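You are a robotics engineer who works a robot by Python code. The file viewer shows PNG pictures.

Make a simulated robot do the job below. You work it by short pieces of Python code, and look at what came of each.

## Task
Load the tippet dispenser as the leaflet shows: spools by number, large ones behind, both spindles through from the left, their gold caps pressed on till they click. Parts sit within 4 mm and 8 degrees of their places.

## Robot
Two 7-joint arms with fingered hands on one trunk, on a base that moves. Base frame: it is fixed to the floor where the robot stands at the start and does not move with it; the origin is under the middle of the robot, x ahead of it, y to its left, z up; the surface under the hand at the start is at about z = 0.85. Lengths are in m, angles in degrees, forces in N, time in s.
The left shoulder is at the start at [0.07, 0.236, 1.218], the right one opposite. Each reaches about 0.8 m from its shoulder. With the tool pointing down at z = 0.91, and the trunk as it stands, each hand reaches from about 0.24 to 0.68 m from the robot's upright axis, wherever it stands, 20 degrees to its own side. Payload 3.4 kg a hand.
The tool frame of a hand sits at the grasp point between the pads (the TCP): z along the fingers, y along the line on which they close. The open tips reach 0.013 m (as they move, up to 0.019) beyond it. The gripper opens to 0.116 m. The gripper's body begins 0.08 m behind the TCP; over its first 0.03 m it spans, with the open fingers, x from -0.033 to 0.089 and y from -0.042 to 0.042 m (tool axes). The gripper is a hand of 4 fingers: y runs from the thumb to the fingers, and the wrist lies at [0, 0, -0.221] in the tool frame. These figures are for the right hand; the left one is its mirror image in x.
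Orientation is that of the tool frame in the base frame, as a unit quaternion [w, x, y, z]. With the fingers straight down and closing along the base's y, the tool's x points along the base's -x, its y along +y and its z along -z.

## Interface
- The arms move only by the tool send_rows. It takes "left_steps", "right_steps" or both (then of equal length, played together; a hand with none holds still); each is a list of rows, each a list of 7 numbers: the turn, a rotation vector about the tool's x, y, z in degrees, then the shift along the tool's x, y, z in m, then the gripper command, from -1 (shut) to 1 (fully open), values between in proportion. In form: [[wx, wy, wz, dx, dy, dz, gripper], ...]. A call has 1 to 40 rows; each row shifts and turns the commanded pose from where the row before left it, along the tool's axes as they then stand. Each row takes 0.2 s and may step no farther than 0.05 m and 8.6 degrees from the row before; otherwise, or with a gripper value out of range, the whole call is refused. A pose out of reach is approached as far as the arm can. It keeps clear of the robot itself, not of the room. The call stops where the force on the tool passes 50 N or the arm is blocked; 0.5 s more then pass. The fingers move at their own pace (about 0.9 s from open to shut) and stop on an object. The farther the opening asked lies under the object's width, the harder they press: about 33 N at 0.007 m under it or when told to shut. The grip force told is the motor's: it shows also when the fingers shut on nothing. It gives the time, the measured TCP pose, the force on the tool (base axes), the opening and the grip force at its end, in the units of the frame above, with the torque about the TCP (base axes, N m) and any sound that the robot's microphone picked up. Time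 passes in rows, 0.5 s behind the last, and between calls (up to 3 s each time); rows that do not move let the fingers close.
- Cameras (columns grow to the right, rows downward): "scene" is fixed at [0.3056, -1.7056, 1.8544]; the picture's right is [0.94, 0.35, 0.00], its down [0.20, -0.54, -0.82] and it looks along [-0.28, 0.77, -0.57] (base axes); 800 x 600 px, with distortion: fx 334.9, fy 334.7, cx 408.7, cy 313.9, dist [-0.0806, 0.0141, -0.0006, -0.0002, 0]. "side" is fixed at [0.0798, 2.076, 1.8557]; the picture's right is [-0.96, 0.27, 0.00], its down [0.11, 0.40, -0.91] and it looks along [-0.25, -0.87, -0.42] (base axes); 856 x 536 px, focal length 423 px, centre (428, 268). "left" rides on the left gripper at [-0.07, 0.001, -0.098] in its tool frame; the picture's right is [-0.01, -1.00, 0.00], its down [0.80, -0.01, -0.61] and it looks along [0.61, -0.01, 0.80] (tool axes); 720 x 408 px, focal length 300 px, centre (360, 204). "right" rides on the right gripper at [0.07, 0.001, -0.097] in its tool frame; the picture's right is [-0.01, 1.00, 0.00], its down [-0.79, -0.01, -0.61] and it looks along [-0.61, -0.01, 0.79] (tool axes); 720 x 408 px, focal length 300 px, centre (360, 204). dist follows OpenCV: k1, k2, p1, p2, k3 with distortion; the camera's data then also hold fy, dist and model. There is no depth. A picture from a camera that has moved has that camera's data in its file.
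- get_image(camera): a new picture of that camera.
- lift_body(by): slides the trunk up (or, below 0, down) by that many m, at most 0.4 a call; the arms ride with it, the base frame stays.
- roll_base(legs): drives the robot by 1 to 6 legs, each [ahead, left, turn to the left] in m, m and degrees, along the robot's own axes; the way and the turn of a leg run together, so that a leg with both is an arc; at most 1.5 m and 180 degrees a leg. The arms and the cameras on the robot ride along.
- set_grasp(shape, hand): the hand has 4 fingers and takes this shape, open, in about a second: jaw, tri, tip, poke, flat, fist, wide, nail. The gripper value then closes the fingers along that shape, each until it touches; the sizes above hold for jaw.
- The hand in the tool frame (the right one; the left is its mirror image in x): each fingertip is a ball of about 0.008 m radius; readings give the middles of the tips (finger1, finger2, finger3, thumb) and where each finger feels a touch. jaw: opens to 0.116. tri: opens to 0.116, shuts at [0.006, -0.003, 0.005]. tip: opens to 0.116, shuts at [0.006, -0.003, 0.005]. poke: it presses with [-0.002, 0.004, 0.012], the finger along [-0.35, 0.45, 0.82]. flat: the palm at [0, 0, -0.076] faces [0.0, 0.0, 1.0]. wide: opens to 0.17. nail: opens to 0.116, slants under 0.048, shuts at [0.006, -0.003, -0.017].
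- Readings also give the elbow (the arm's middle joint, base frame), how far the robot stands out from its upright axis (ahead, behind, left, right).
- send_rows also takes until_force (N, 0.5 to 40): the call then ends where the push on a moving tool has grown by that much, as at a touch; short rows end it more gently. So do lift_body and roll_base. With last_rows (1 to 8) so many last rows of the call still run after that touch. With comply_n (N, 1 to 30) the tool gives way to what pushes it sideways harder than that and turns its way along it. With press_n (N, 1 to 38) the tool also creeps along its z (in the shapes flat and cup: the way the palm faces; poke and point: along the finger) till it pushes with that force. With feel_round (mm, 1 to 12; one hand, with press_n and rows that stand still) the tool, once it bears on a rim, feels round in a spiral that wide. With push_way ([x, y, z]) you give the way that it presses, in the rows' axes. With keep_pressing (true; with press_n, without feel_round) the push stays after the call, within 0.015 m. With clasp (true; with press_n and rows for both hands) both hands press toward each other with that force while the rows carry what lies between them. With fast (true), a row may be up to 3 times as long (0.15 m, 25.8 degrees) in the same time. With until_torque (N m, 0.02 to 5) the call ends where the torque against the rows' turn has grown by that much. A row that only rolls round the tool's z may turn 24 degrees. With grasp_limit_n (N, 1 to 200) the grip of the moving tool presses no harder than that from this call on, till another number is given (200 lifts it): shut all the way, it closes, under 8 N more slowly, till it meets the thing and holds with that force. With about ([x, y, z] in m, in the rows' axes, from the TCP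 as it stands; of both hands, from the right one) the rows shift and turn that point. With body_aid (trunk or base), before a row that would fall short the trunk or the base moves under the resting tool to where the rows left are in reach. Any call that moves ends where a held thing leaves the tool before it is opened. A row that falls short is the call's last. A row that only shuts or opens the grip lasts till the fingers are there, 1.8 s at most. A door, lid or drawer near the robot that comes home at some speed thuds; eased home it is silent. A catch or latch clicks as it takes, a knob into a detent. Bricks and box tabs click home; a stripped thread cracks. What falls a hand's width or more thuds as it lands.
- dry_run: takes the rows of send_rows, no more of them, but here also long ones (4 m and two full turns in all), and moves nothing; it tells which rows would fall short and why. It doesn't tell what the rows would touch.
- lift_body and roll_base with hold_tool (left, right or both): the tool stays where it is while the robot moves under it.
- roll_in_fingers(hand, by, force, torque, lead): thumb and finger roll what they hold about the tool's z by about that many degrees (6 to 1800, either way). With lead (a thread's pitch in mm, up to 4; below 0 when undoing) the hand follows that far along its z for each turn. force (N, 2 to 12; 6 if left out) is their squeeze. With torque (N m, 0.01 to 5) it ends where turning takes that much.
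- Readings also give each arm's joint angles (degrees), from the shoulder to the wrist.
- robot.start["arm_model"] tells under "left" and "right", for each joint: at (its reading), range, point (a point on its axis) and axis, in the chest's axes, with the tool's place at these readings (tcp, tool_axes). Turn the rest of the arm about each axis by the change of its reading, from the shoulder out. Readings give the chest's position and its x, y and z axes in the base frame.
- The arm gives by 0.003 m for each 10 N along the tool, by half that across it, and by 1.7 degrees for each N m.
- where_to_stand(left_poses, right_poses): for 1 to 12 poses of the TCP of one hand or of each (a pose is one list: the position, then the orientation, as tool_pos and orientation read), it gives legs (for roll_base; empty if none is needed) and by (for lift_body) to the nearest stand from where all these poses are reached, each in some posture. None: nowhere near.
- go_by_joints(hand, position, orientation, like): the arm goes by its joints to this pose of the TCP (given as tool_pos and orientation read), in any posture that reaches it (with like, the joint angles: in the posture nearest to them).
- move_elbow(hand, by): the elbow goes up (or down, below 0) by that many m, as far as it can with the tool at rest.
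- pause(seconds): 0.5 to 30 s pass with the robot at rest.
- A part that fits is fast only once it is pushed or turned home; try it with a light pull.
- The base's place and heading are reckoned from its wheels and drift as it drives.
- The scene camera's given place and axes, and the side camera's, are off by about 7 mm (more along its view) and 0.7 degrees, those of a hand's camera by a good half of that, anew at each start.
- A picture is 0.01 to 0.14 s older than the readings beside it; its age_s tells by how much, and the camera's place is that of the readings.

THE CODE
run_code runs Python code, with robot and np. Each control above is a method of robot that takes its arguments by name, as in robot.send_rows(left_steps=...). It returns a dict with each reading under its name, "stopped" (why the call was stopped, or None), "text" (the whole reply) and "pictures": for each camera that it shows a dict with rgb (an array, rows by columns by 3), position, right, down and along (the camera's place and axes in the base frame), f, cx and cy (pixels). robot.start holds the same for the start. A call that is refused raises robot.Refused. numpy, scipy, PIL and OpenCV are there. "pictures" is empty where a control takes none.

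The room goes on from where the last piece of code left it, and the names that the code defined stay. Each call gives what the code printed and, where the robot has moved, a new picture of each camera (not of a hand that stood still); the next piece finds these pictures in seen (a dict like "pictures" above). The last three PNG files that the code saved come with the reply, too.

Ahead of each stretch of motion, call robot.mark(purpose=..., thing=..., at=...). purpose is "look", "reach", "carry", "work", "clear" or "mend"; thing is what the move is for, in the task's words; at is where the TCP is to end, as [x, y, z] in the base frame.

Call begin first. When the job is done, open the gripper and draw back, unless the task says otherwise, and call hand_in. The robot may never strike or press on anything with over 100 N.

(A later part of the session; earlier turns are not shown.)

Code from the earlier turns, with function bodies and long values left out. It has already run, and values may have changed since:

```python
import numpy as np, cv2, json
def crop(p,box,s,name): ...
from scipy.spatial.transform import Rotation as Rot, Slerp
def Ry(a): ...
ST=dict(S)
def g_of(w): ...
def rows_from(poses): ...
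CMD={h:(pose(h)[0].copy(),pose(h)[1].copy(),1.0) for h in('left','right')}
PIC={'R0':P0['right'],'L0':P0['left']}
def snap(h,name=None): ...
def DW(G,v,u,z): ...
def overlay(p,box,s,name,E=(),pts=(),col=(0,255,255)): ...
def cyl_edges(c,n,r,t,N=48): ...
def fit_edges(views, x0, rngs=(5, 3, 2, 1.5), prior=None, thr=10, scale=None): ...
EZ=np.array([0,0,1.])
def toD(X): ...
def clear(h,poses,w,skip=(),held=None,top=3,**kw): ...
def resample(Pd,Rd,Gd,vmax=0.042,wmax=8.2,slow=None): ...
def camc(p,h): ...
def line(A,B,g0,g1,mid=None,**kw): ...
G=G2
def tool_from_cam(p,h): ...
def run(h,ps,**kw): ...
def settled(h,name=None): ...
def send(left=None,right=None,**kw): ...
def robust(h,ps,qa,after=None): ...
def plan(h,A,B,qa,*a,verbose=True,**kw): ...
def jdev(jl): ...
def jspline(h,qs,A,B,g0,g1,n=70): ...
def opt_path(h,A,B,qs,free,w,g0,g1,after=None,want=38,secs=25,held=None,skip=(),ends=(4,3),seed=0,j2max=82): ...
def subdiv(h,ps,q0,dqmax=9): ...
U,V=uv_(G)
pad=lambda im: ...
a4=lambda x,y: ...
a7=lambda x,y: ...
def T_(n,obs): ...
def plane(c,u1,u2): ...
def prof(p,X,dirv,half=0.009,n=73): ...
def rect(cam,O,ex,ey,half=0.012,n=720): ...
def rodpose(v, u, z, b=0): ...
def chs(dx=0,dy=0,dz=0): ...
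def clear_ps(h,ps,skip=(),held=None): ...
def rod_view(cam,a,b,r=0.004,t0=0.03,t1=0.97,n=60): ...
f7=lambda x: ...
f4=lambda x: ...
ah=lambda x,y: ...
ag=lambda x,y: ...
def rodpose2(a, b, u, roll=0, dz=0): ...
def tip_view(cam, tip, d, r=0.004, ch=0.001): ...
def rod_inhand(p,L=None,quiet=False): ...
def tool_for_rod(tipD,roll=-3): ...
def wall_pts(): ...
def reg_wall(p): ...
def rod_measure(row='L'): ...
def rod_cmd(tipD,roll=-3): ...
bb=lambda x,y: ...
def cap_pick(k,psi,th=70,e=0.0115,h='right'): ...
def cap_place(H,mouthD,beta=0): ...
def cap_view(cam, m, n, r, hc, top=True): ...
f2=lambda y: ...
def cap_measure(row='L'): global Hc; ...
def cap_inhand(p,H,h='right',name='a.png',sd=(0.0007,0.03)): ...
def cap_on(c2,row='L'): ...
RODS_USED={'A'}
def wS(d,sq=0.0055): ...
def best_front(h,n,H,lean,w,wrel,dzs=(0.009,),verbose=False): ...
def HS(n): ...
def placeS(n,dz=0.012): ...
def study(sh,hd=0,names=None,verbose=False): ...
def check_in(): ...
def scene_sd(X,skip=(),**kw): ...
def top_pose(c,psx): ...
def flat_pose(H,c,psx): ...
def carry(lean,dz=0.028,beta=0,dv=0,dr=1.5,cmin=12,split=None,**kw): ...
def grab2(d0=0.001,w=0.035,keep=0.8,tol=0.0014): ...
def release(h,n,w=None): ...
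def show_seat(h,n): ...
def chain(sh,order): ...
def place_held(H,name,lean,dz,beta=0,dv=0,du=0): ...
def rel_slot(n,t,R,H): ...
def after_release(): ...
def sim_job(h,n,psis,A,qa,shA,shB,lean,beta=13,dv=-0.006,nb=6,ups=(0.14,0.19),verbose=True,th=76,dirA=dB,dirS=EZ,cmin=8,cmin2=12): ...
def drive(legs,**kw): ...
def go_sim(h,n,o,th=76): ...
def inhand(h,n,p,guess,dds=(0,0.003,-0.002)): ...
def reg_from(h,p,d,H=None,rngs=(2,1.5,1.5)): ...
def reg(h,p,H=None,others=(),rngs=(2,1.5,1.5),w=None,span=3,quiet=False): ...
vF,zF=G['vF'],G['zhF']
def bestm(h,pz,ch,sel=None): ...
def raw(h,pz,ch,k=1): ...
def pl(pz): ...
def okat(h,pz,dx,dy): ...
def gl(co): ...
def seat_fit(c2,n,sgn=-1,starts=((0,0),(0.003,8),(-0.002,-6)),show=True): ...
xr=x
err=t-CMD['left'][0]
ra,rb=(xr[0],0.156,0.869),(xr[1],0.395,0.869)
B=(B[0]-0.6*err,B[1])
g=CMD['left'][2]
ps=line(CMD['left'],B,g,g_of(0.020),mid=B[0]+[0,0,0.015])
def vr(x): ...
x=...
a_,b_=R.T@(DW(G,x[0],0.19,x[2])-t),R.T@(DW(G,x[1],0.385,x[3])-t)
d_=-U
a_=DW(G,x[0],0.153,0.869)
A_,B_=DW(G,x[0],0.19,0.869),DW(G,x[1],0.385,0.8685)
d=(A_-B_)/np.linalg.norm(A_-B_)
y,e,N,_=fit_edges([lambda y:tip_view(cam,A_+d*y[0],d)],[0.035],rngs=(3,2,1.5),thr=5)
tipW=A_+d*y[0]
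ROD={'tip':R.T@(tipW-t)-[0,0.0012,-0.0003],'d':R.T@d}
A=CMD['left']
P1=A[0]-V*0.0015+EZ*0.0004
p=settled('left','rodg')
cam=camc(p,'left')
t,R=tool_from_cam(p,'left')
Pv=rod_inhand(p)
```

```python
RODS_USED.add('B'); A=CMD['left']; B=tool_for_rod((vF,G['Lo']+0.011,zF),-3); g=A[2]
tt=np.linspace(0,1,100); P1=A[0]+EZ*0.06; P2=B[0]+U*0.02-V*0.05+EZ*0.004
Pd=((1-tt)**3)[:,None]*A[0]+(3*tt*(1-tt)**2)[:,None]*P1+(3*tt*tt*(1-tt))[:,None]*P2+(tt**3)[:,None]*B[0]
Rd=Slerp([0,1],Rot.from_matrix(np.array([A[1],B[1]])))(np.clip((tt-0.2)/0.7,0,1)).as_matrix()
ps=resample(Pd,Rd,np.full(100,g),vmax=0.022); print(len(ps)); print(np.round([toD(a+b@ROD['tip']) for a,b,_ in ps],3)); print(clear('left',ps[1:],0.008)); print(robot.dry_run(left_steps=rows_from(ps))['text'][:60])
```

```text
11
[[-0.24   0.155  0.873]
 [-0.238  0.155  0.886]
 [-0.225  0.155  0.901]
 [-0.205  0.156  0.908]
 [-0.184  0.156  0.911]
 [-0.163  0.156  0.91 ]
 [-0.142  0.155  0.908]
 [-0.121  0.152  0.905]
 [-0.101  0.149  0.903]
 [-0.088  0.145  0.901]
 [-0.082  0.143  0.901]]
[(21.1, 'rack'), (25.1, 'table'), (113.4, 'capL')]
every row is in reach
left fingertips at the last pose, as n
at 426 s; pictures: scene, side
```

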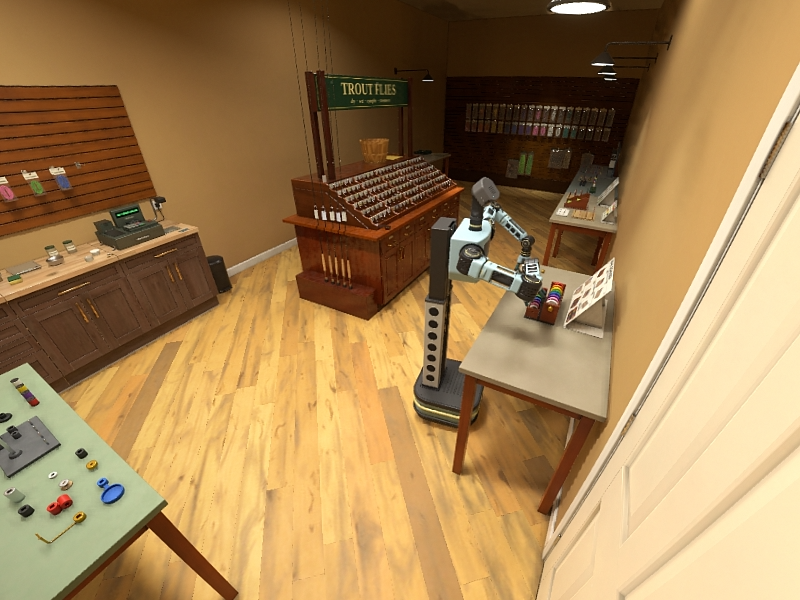

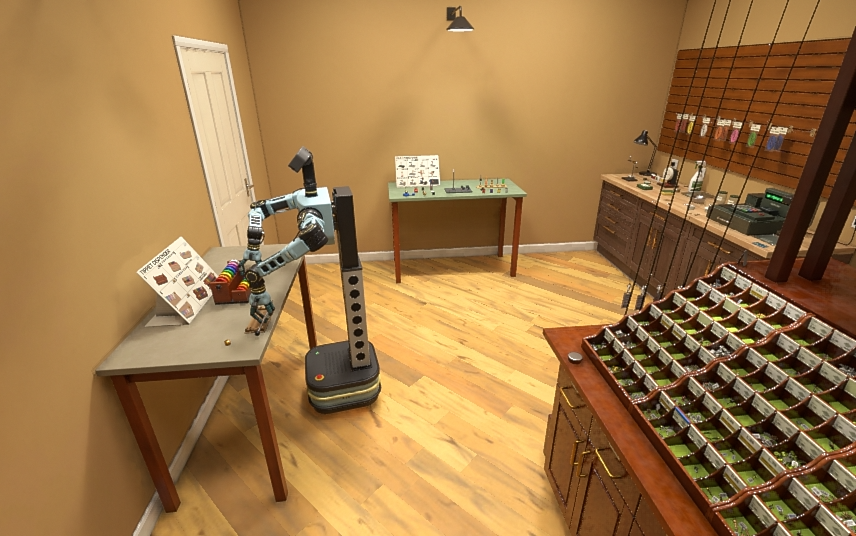

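```python
for rl in (0,3,6): print(rl,clear('left',[rodpose(vF,0.168,zF,rl)],0.008),clear('left',[rodpose(vF,0.172,zF,rl)],0.04))
RL=2
B=tool_for_rod((vF,G['Lo']+0.011,zF),RL)
Pd=((1-tt)**3)[:,None]*A[0]+(3*tt*(1-tt)**2)[:,None]*P1+(3*tt*tt*(1-tt))[:,None]*P2+(tt**3)[:,None]*B[0]
Rd=Slerp([0,1],Rot.from_matrix(np.array([A[1],B[1]])))(np.clip((tt-0.2)/0.7,0,1)).as_matrix()
ps=resample(Pd,Rd,np.full(100,g),vmax=0.022); ps[1]=(A[0]+EZ*0.011,A[1],g)
robot.mark(purpose='carry',thing='front spindle',at=B[0].tolist()); r=run('left',ps)
rod_measure('S')
c2,t2,R2,P=reg_wall(PIC['rodpre']); overlay(c2,(260,280,460,400),5,'b.png',[],P)
```

```text
0 [(4.6, 'endR'), (8.3, 'endF'), (12.9, 'knobR')] [(8.6, 'endR'), (8.9, 'knobR'), (12.8, 'endF')]
3 [(4.8, 'endR'), (8.3, 'endF'), (15.6, 'knobR')] [(8.6, 'endR'), (11.6, 'knobR'), (12.7, 'endF')]
6 [(5.5, 'endR'), (8.1, 'endF'), (18.6, 'knobR')] [(8.7, 'endR'), (12.6, 'endF'), (14.6, 'knobR')]
left t 428.9 stopped None pos [0.5113 0.3016 0.902 ] err mm [ 0.3  0.9 -1.7] deg [-0.  -0.3 -0.1] F [0.0, 0.4, -1.0] open 0.0072 grip 13.3 q [51.7, 70.7, -59.3, 93.3, -102.8, 82.4, 10.1]
   > left_touch: [[-0.0187, 0.0044, 0.0039], [0.0188, 0.0042, 0.0041], [0.0188, -0.0033, 0.004], [-0.0188, -0.005, 0.0036]]
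rod in hand: grip y,z [-0.5  4.1] tip [168.1  -0.1   3.5] fit 0.14/165 tip 0.07/15 px [357.2 379.1]
reg shift [-0.2  0.1 -0. ] [ 0.    0.01 -0.01] 0.16/34
tip vs hole (v,u,z) mm [ 0.9 12.1 -1.7] dir yaw,pitch [-0.39  0.14]
reg shift [-0.2  0.1 -0. ] [ 0.    0.01 -0.01] 0.16/34
at 429 s; pictures: scene, left, side, a.png, b.png
```

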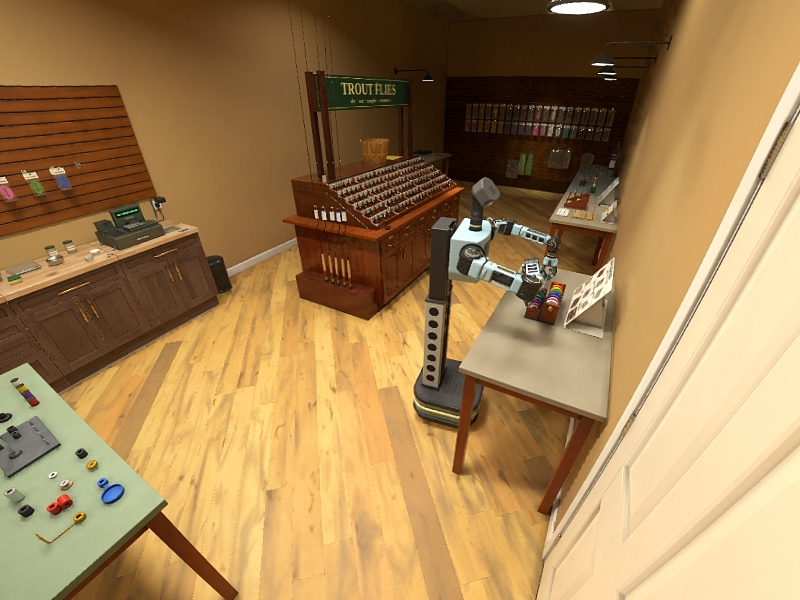

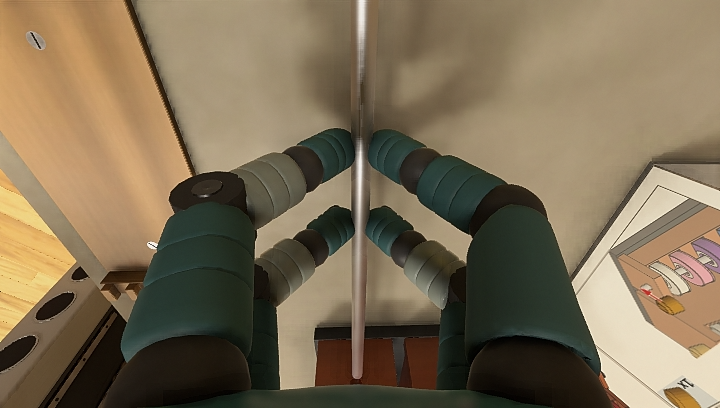

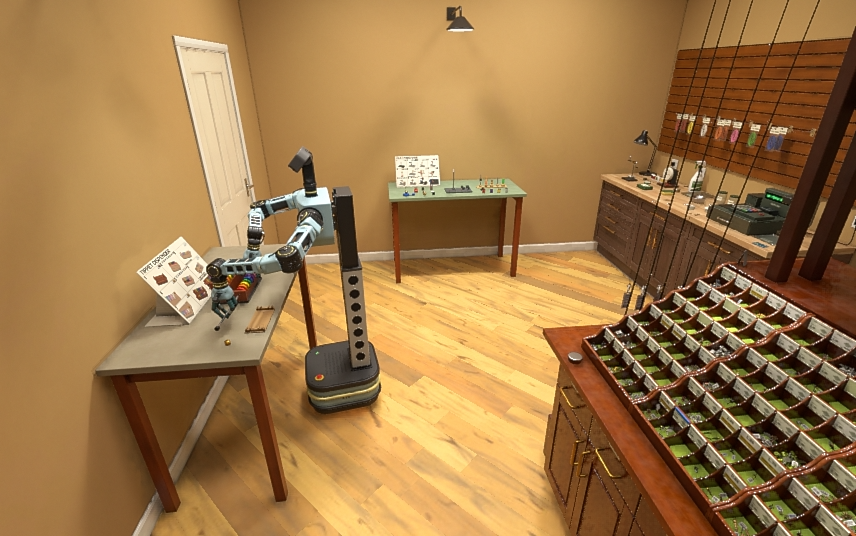

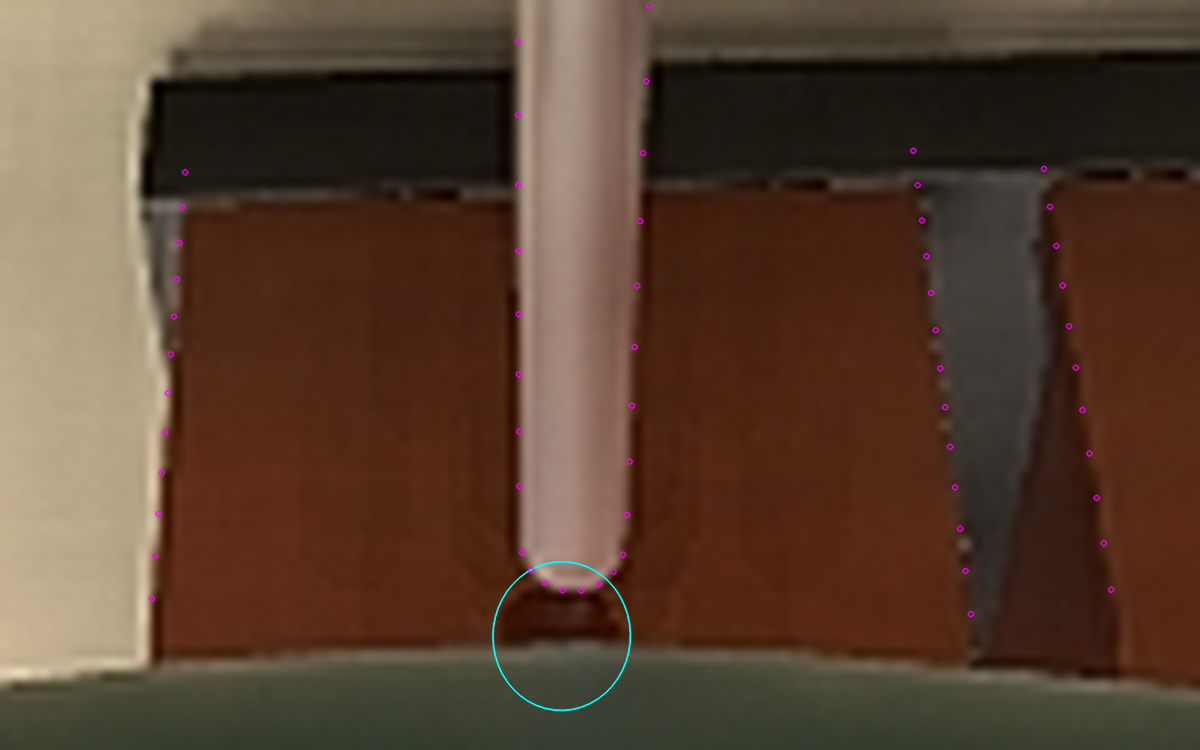

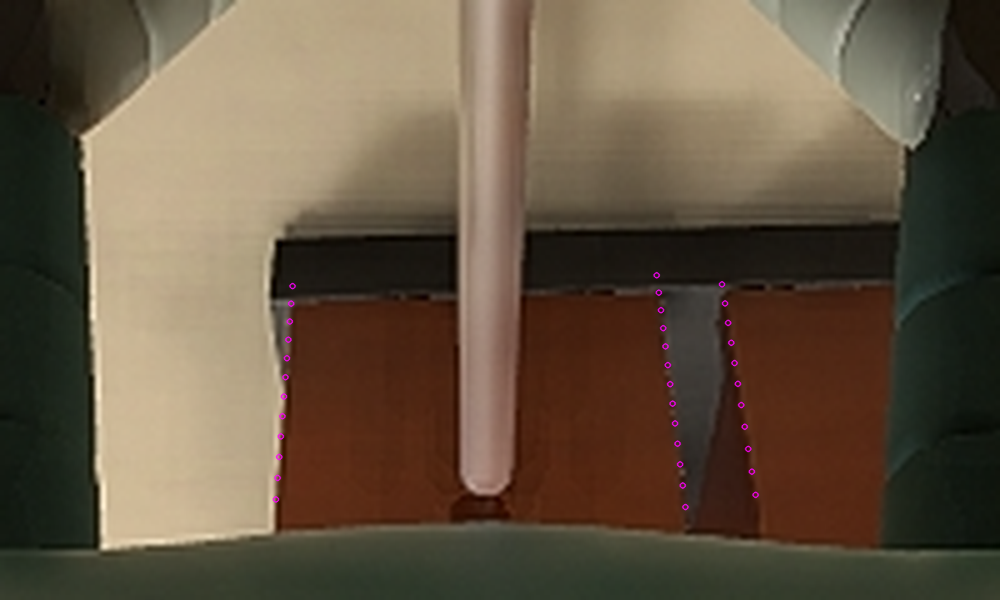

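```python
B=rod_cmd((vF,G['Lo']+0.004,zF),RL); A=CMD['left']; print(np.round((toD(B[0])-toD(A[0]))*1e3,1))
robot.mark(purpose='carry',thing='front spindle',at=B[0].tolist()); r=send(left=[A,B]); rod_measure('S')
```

```text
[-2.  -8.1  2.1]
left t 429.7 stopped None pos [0.5093 0.2943 0.9051] err mm [ 1.7  1.2 -0.7] deg [-0.2 -0.7 -0.5] F [0.7, 0.6, -0.2] open 0.0072 grip 13.4 q [51.6, 71.1, -59.2, 95.5, -102.9, 82.7, 11.9]
   > left_touch: [[-0.0194, 0.0036, 0.0039], [0.0194, 0.0036, 0.0036], [0.0189, -0.0034, 0.0041], [-0.0188, -0.0039, 0.0034]]
rod in hand: grip y,z [-0.5  5. ] tip [168.1  -0.2   3.5] fit 0.12/161 tip 0.08/15 px [357.2 379.1]
reg shift [-0.1 -0.4  0. ] [-0.    0.01 -0.  ] 0.13/38
tip vs hole (v,u,z) mm [-1.4  3.4  0.7] dir yaw,pitch [-0.37  0.19]
at 430 s; pictures: scene, left, side, a.png
```

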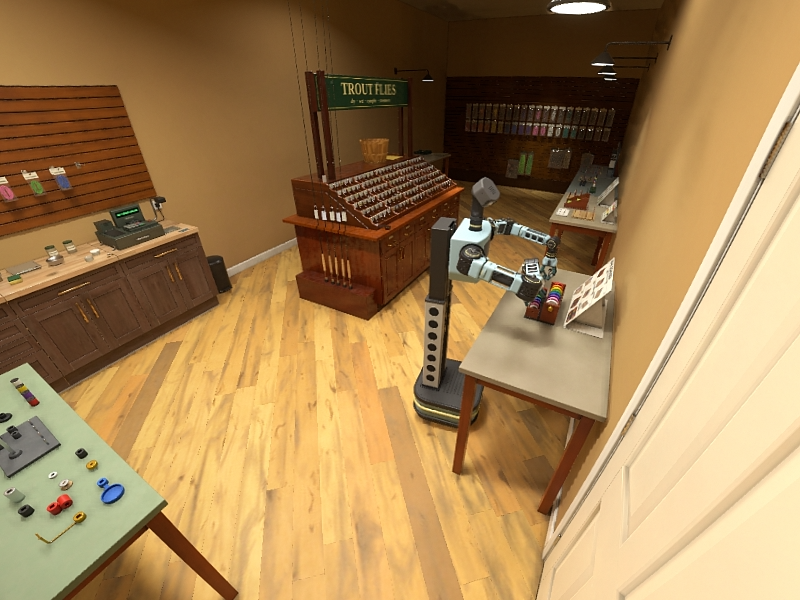

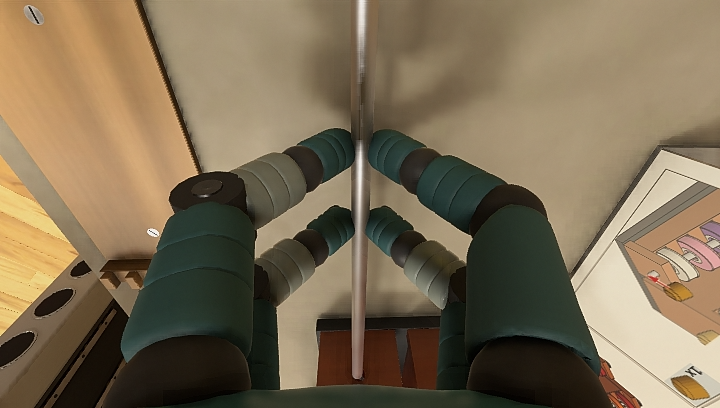

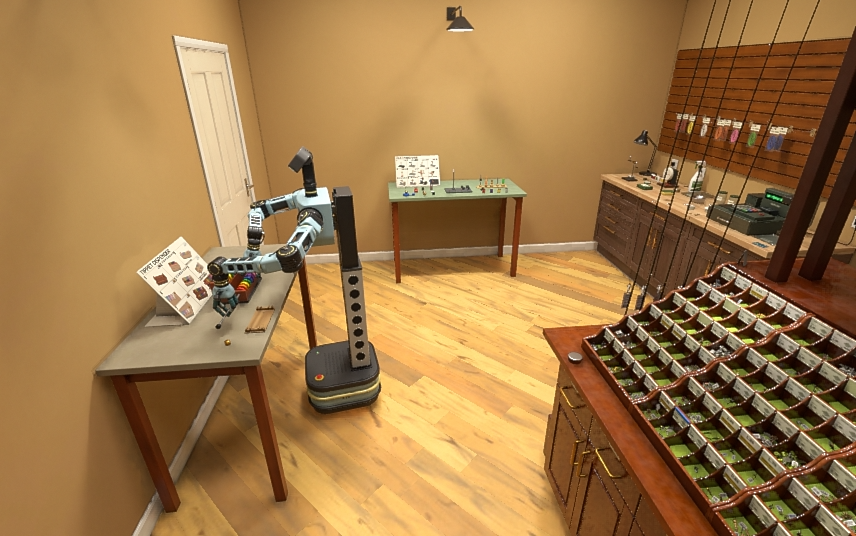

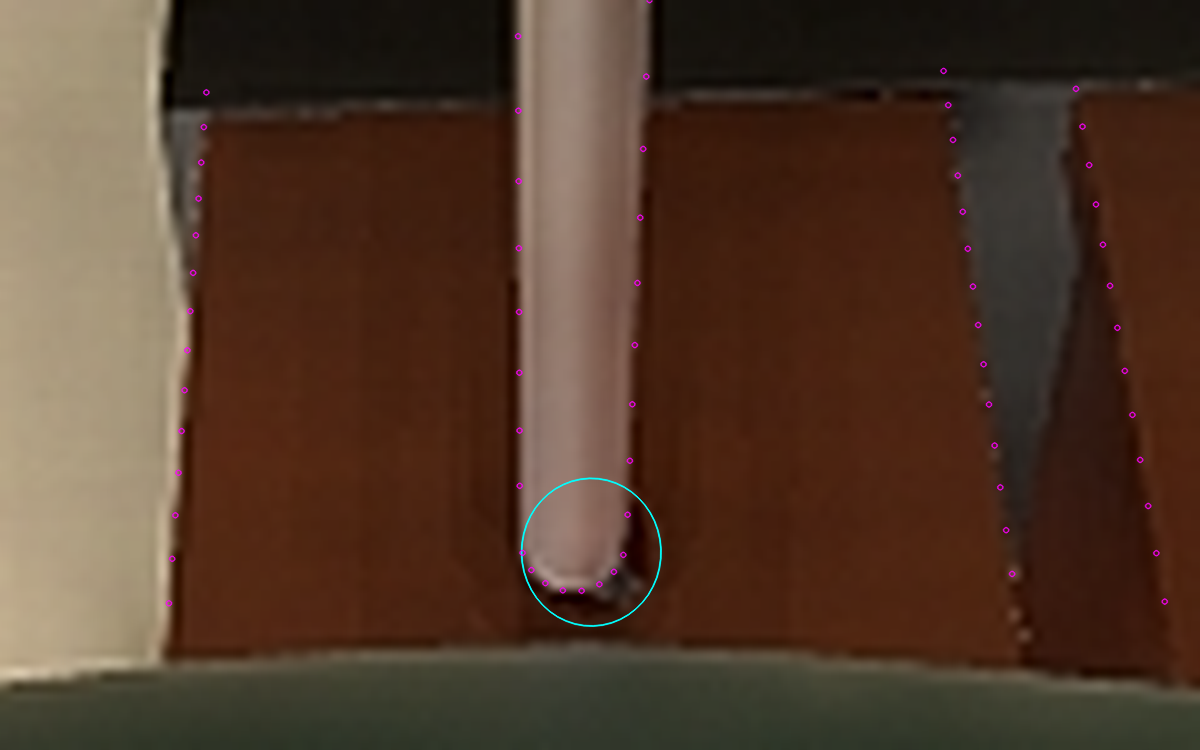

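```python
A=CMD['left']; P0=A[0]+V*0.0012-EZ*0.0005-U*0.001
ps=[A,(P0,A[1],A[2])]+[(P0-U*s,A[1],A[2]) for s in(0.003,0.006,0.010,0.014)]
robot.mark(purpose='work',thing='front spindle',at=(P0-U*0.14).tolist()); r=send(left=ps,until_force=4)
rod_measure('S'); print(ST['left_torque'], toD(CMD['left'][0]))
```

```text
left t 431.1 stopped None pos [0.5075 0.2792 0.9058] err mm [1.2 1.1 0.5] deg [-0.2 -0.7 -0.5] F [0.2, 0.4, -1.0] open 0.0072 grip 13.8 q [51.5, 70.5, -59.4, 97.5, -103.7, 83.1, 14.5]
   > left_touch: [[-0.0187, 0.0037, 0.0032], [0.0191, 0.0044, 0.0046], [0.0186, -0.0041, 0.0038], [-0.0191, -0.004, 0.0032]]
rod in hand: grip y,z [-0.5  5.1] tip [168.1  -0.1   7.2] fit 0.12/161 tip 0.29/15 px [357.3 373.9]
reg shift [ 0.2 -0.5  0. ] [-0.    0.    0.01] 0.16/44
tip vs hole (v,u,z) mm [ -0.5 -10.8  -3.1] dir yaw,pitch [-0.25 -1.06]
[0.0, 0.05, -0.01] [-0.0828  0.288   0.9053]
at 431 s; pictures: scene, left, side, a.png
```

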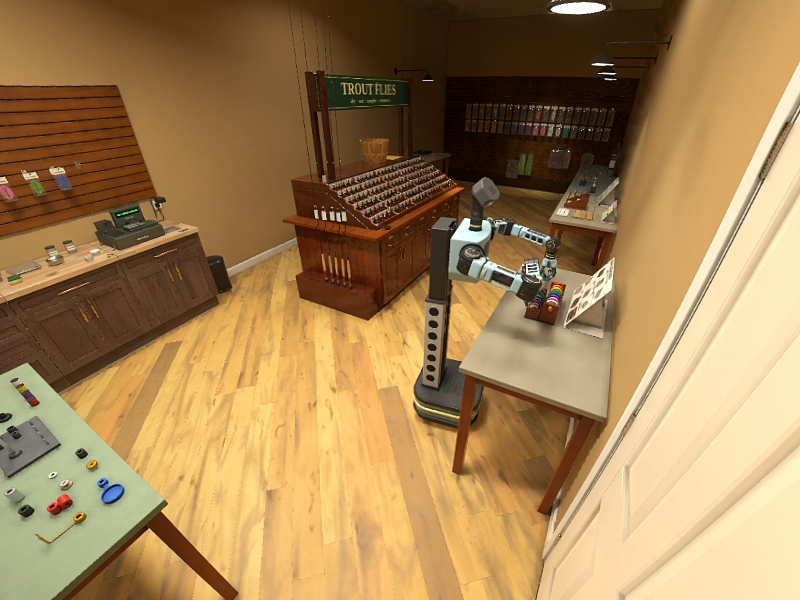

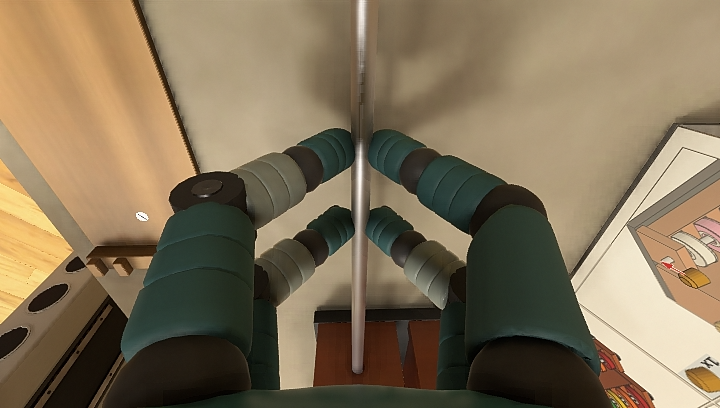

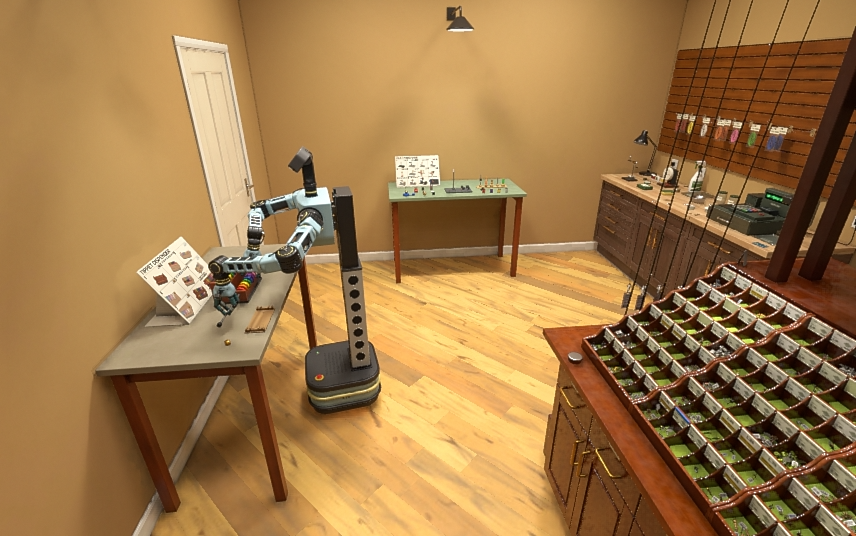

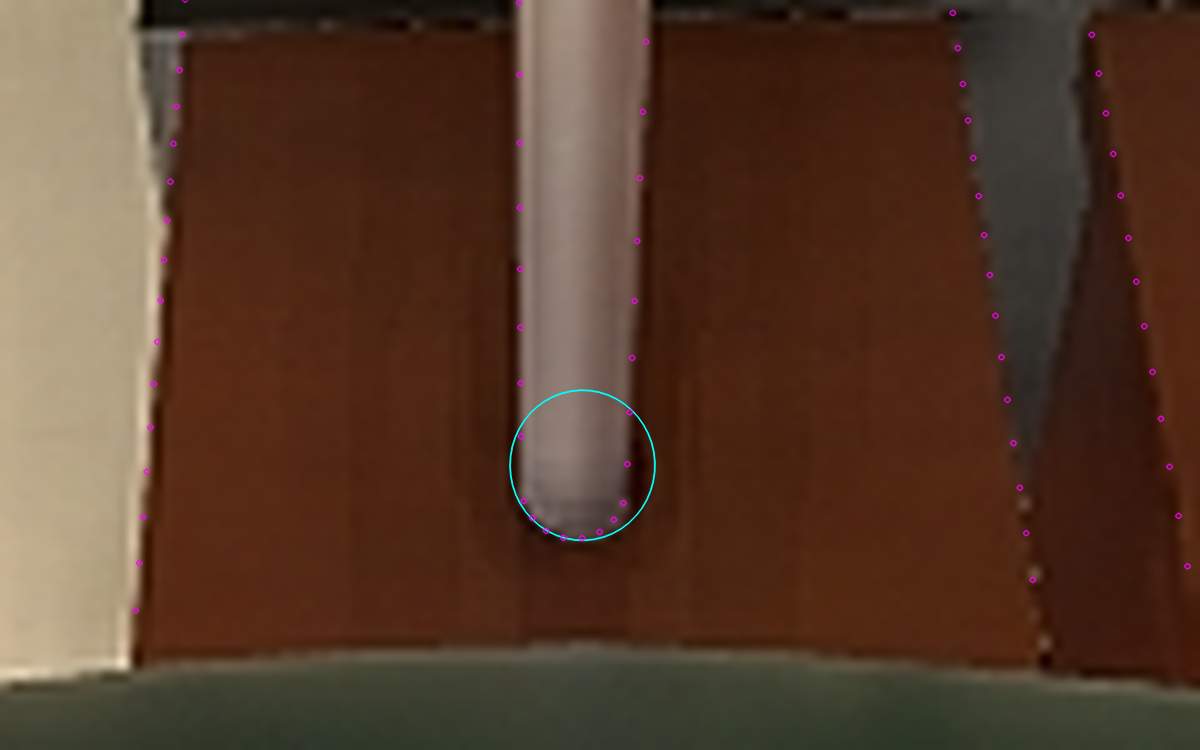

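```python
A=CMD['left']; D_=0.288-0.1675; N=16
ps=[A]+[(A[0]-U*D_*k/N+(V*0.0003-EZ*0.0005)*min(1,k/2),A[1],A[2]) for k in range(1,N+1)]
t_=robot.dry_run(left_steps=rows_from(ps))['text']; print(t_[:40],clear('left',ps[-1:],0.008)); assert 'every row' in t_
robot.mark(purpose='work',thing='front spindle',at=ps[-1][0].tolist()); r=send(left=ps,until_force=5)
p=settled('left','rodin'); cam=camc(p,'left'); t,R=tool_from_cam(p,'left'); print('hand',np.round(toD(t+R@[0,0,0.004]),4),ST['left_torque']); crop(p,(220,0,500,408),2.5,'a.png'); crop(snap('right'),(270,10,470,385),3,'b.png')
```

```text
every row is in reach
left fingertips at [(4.1, 'endR'), (7.6, 'endF'), (14.9, 'knobR')]
left t 436.5 stopped None pos [0.4866 0.1592 0.9027] err mm [ 0.2 -0.1 -2.1] deg [-0.4 -0.1 -0.5] F [0.8, -0.5, -1.4] open 0.007 grip 11.1 q [52.0, 60.3, -61.6, 109.7, -109.8, 89.1, 34.8]
   > left_touch: [[-0.0188, 0.0031, 0.0037], [0.0191, 0.0039, 0.0037], [0.0199, -0.0035, 0.0039], [-0.0182, -0.0035, 0.0044]]
hand [-0.0805  0.1668  0.8992] [0.03, -0.02, 0.01]
at 437 s; pictures: scene, left, side, a.png, b.png
```

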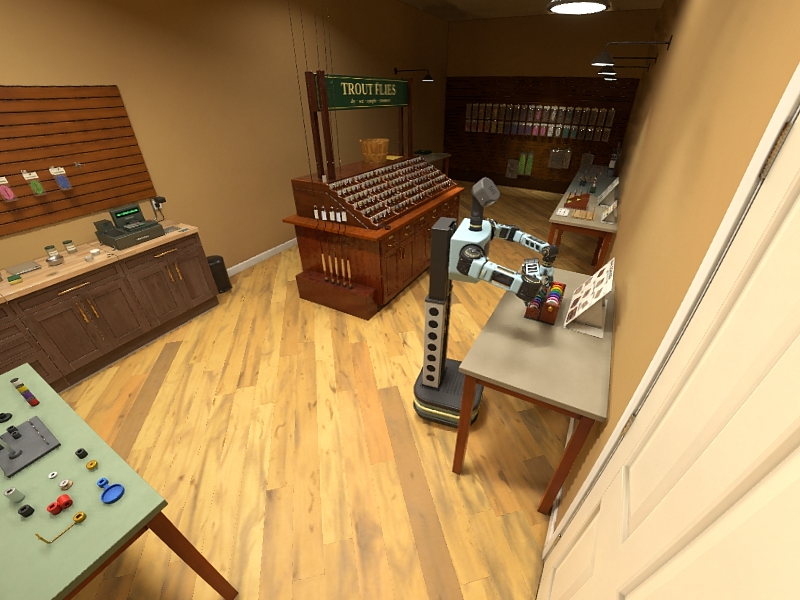

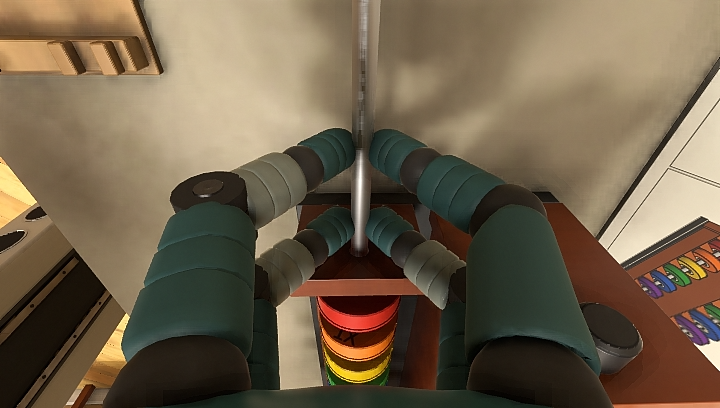

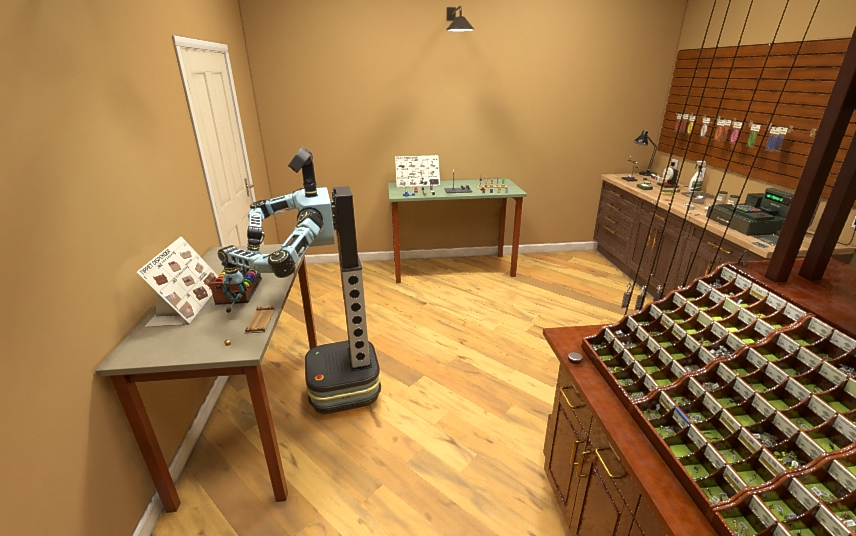

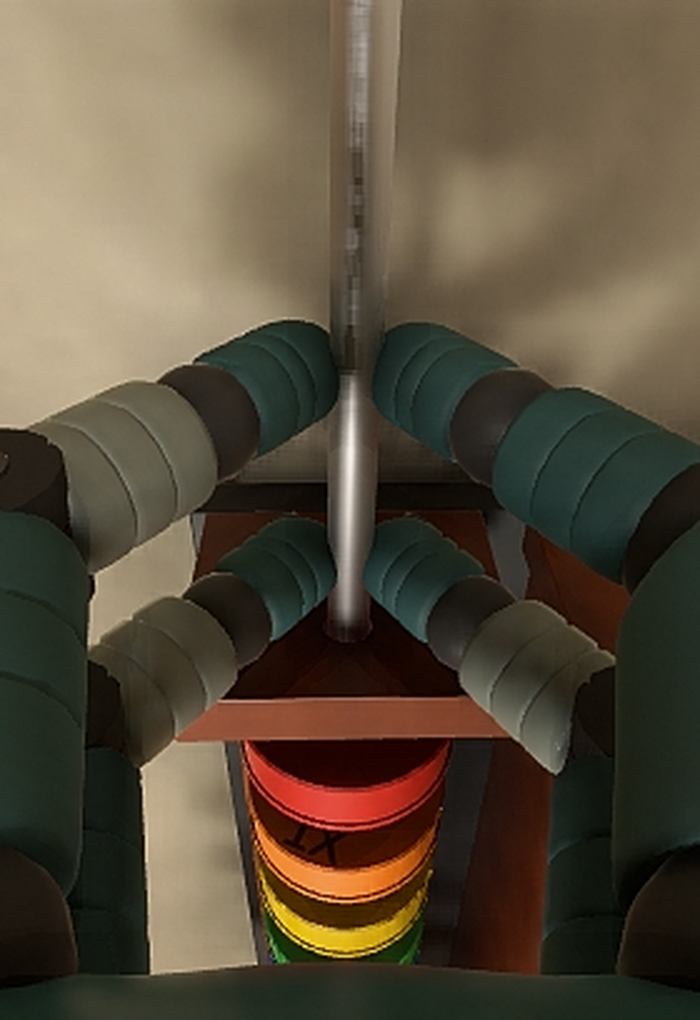

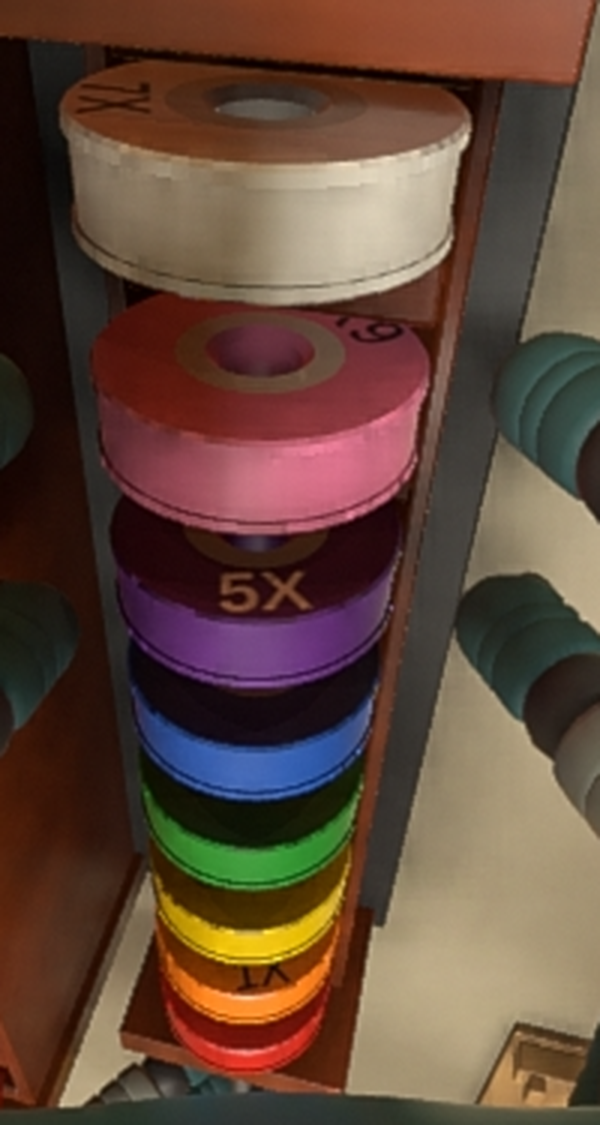

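```python
A=CMD['left']; g=g_of(0.040); B=(A[0]+U*(0.334-0.1675)+EZ*0.0005-V*0.0003,A[1])
ps=[A,(A[0]+EZ*0.001,A[1],g_of(0.02))]+line((A[0]+EZ*0.001,A[1]),B,g,g)[1:]
t_=robot.dry_run(left_steps=rows_from(ps))['text']; print(len(ps),t_[:40],clear('left',ps[2:],0.04),clear('left',ps[:2],0.02)); assert 'every row' in t_
robot.mark(purpose='reach',thing='knob of the front spindle',at=B[0].tolist()); r=send(left=ps)
p=settled('left','knob'); cam=camc(p,'left'); t,R=tool_from_cam(p,'left'); c2,t2,R2,P=reg_wall(p); print('hand',np.round(toD(t2+R2@[0,0,0.005]),4))
overlay(c2,(290,190,430,400),5,'a.png',[(DW(G,vF+s,G['Lo'],zF),DW(G,vF+s,0.275,zF)) for s in(-0.004,0.004)]+cyl_edges(DW(G,vF,0.2825,zF),U,0.0095,0.014),[DW(G,vF,u,zF) for u in(0.27,0.28,0.29,0.30)])
crop(snap('right'),(270,100,470,385),4,'b.png')
```

```text
10 every row is in reach
left fingertips at [(14.6, 'knobR'), (16.5, 'endR'), (20.5, 'endF')] [(4.1, 'endR'), (7.6, 'endF'), (14.9, 'knobR')]
left t 438.9 stopped None pos [0.5137 0.3245 0.9053] err mm [-0.3  1.  -0. ] deg [-0.5 -0.1 -0.5] F [0.0, 1.1, -0.1] open 0.0409 grip 0.1 q [51.0, 70.9, -57.2, 89.5, -102.0, 83.2, 5.7]
reg shift [ 0.4 -0.1  0. ] [-0.    0.    0.01] 0.13/26
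hand [-0.082   0.3344  0.9005]
at 439 s; pictures: scene, left, side, a.png, b.png
```

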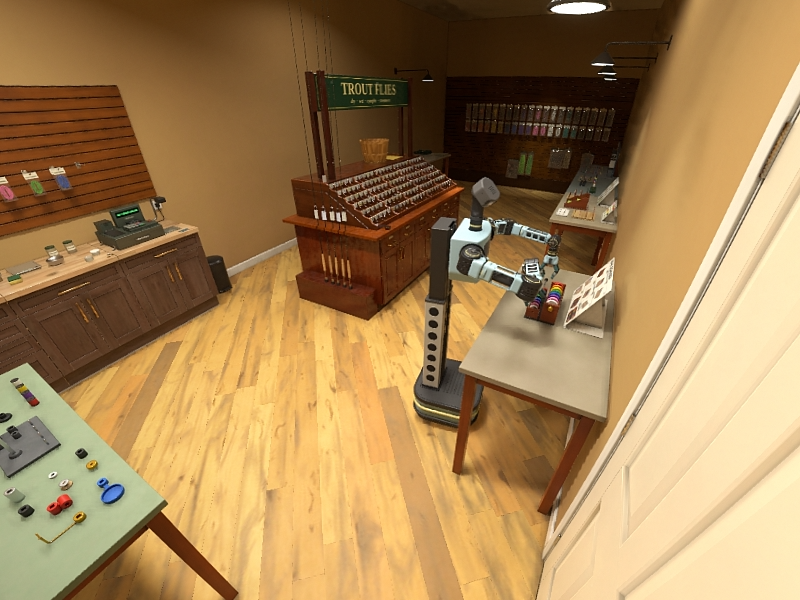

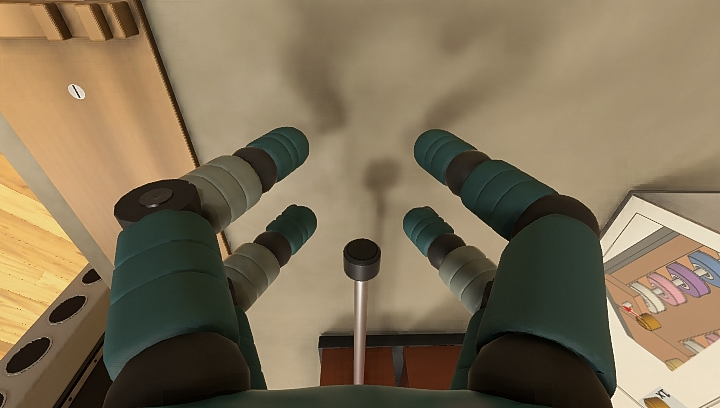

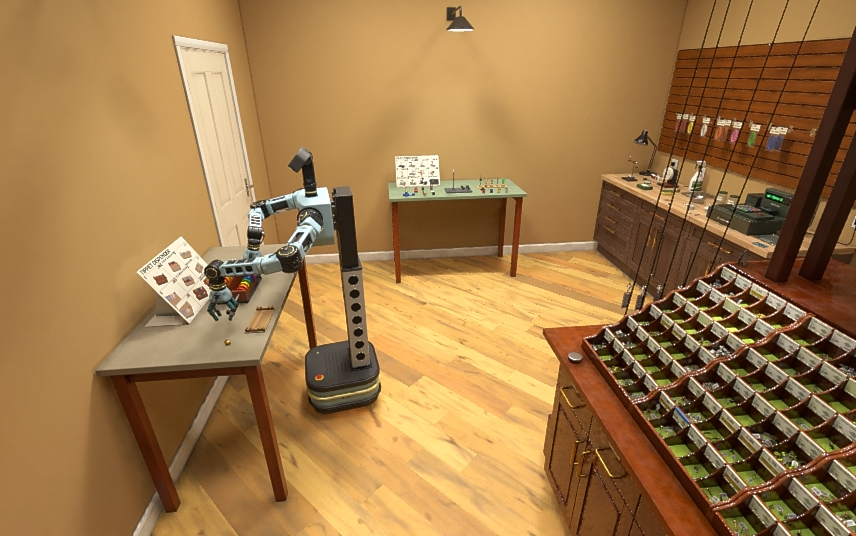

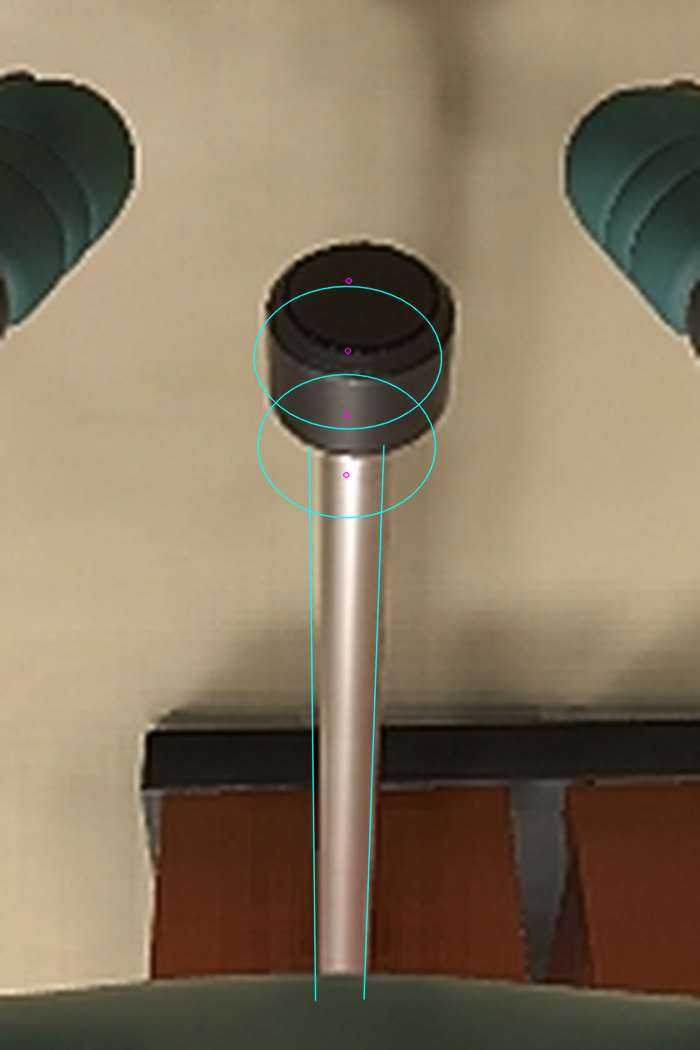

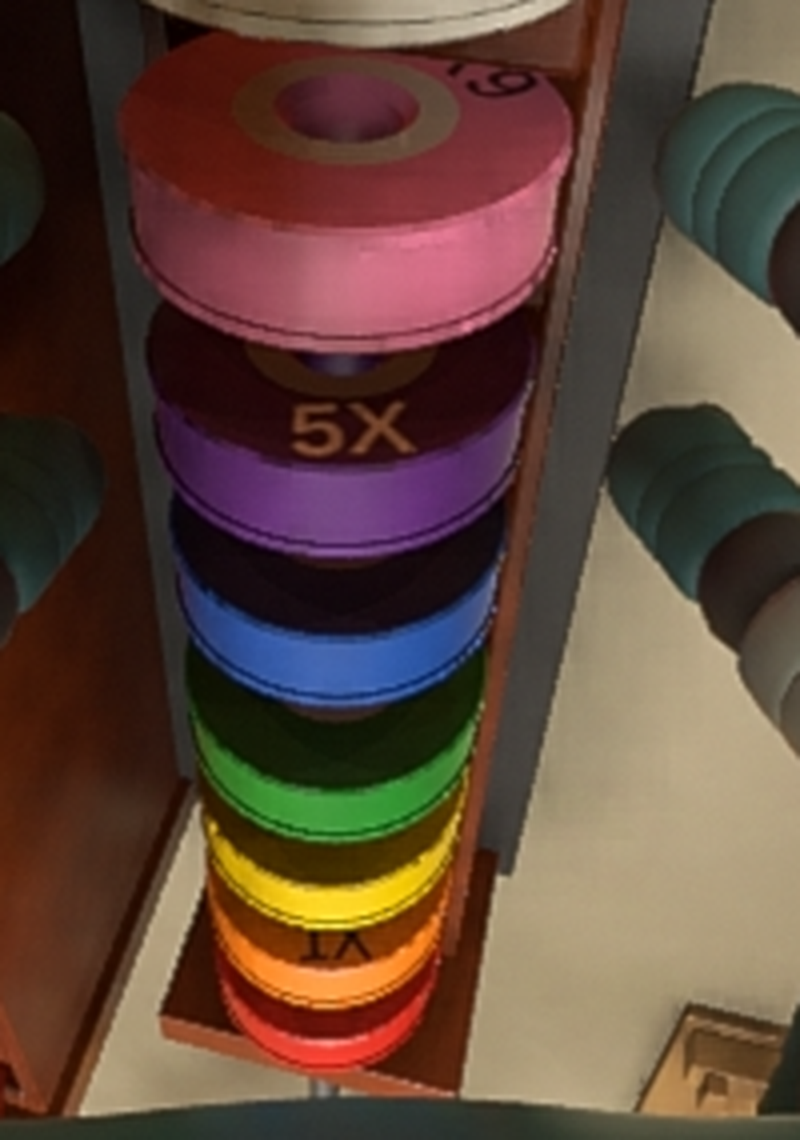

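```python
def knobpose(v,u,z,a=20,roll=2):
    # the +x finger pair pinches at (v,u,z); a>0: fingers point down and to the right
    R0=rodpose(0,0,0,roll)[1]; Rk=R0@Ry(a)
    if (Rk[:,2]@U)>0: Rk=R0@Ry(-a)
    return DW(G,v,u,z)-Rk@np.array([0.019,0,0.005]),Rk
for a_ in (15,20,30): print(a_,[clear('left',[knobpose(vF,0.1415,zF,a_,rl)],0.019,top=3) for rl in (2,6)])
def vk(x): return cap_view(c2,DW(G,vF+x[0],0.2755,zF+x[1]),(U-EZ*0.05)/np.linalg.norm(U-EZ*0.05),x[2],0.012,False)
def vk2(x):
    c=vk(x); ok=c[3].copy(); ok[:60]=False; return c[0],c[1],c[2],ok
x,e,N,_=fit_edges([vk2],[0.0014,-0.0077,0.0098],rngs=(3,2,1.5),thr=5); print(x,e,N); xk=x
overlay(c2,(320,220,400,300),10,'a.png',[],vk2(x)[1][vk2(x)[3]])
```

```text
15 [[(1.6, 'endF'), (9.3, 'endR'), (15.2, 'front')], [(1.6, 'endF'), (10.1, 'endR'), (14.8, 'front')]]
20 [[(1.6, 'endF'), (11.9, 'endR'), (15.2, 'front')], [(1.6, 'endF'), (12.7, 'endR'), (14.8, 'front')]]
30 [[(1.6, 'endF'), (15.1, 'endR'), (15.2, 'front')], [(1.6, 'endF'), (14.8, 'front'), (15.9, 'endR')]]
[ 0.0016 -0.0077  0.0099] 0.10772109591659818 41
at 439 s; pictures: a.png
```

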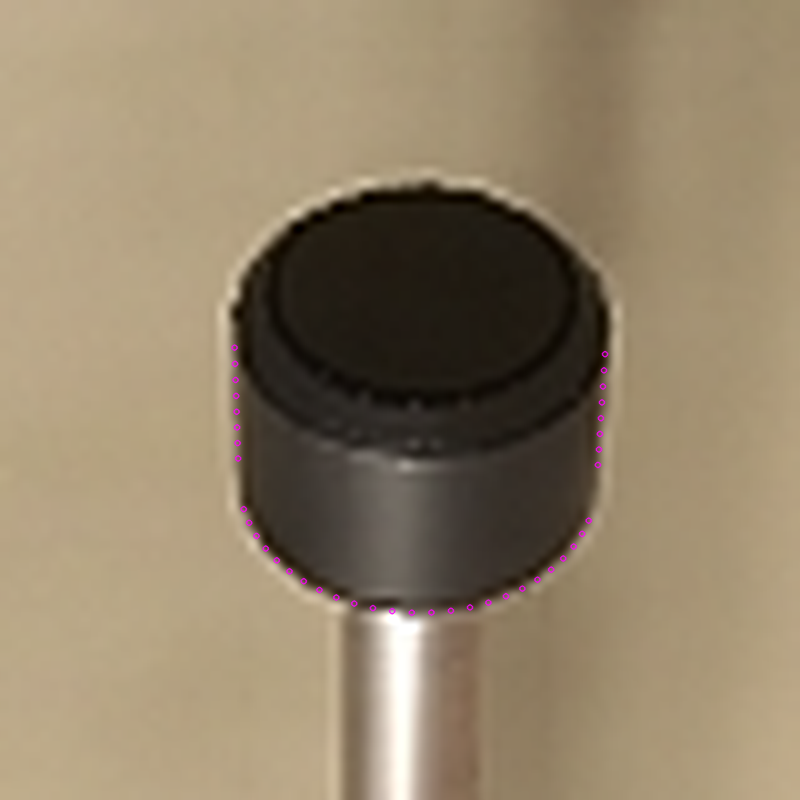

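```python
err=t2-CMD['left'][0]; print(np.round((toD(t2)-toD(CMD['left'][0]))*1e3,1))
A=CMD['left']; B=knobpose(vF+0.0016,0.2835,zF-0.0081,18,2); B=(B[0]-0.5*err,B[1])
ps=line(A,B,A[2],g_of(0.030)); t_=robot.dry_run(left_steps=rows_from(ps))['text']; print(len(ps),t_[:40],clear('left',ps,0.04)); assert 'every row' in t_
robot.mark(purpose='reach',thing='knob of the front spindle',at=B[0].tolist()); r=send(left=ps)
p=settled('left','knob'); cam=camc(p,'left'); t,R=tool_from_cam(p,'left'); c2=cam
def vk3(x):
    c=cap_view(cam,DW(G,vF+x[0],0.2755+x[2],zF+x[1]),(U-EZ*0.05)/np.linalg.norm(U-EZ*0.05),0.0099,0.012,False); ok=c[3].copy(); ok[:60]=False; return c[0],c[1],c[2],ok
x,e,N,_=fit_edges([vk3],[0.0016,-0.0077,0],rngs=(4,3,2,1.5),thr=5,prior=lambda y:[y[2]/0.001,(y[1]+0.0077)/0.001]); print(x,e,N)
kc=DW(G,vF+x[0],0.2835+x[2],zF+x[1]-0.0004); print('pinch spot in tool mm',np.round(R.T@(kc-t)*1e3,1))
overlay(cam,(290,150,430,290),7,'a.png',[],vk3(x)[1][vk3(x)[3]])
```

```text
[0.6 0.5 0.1]
4 every row is in reach
left fingertips at [(21.0, 'table'), (61.4, 'rack'), (92.8, 'capL')]
left t 440.0 stopped None pos [0.5124 0.2918 0.8918] err mm [ 1.2 -0.6  0.6] deg [-0.4 -0.5 -0.3] F [0.4, 0.3, 0.2] open 0.0276 grip 0.1 q [47.5, 68.0, -54.1, 79.5, -85.2, 81.8, -5.1]
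[ 0.002  -0.0054  0.0066] 0.28591925859361483 36
pinch spot in tool mm [13.7  1.5  1.9]
at 440 s; pictures: scene, left, side, a.png
```

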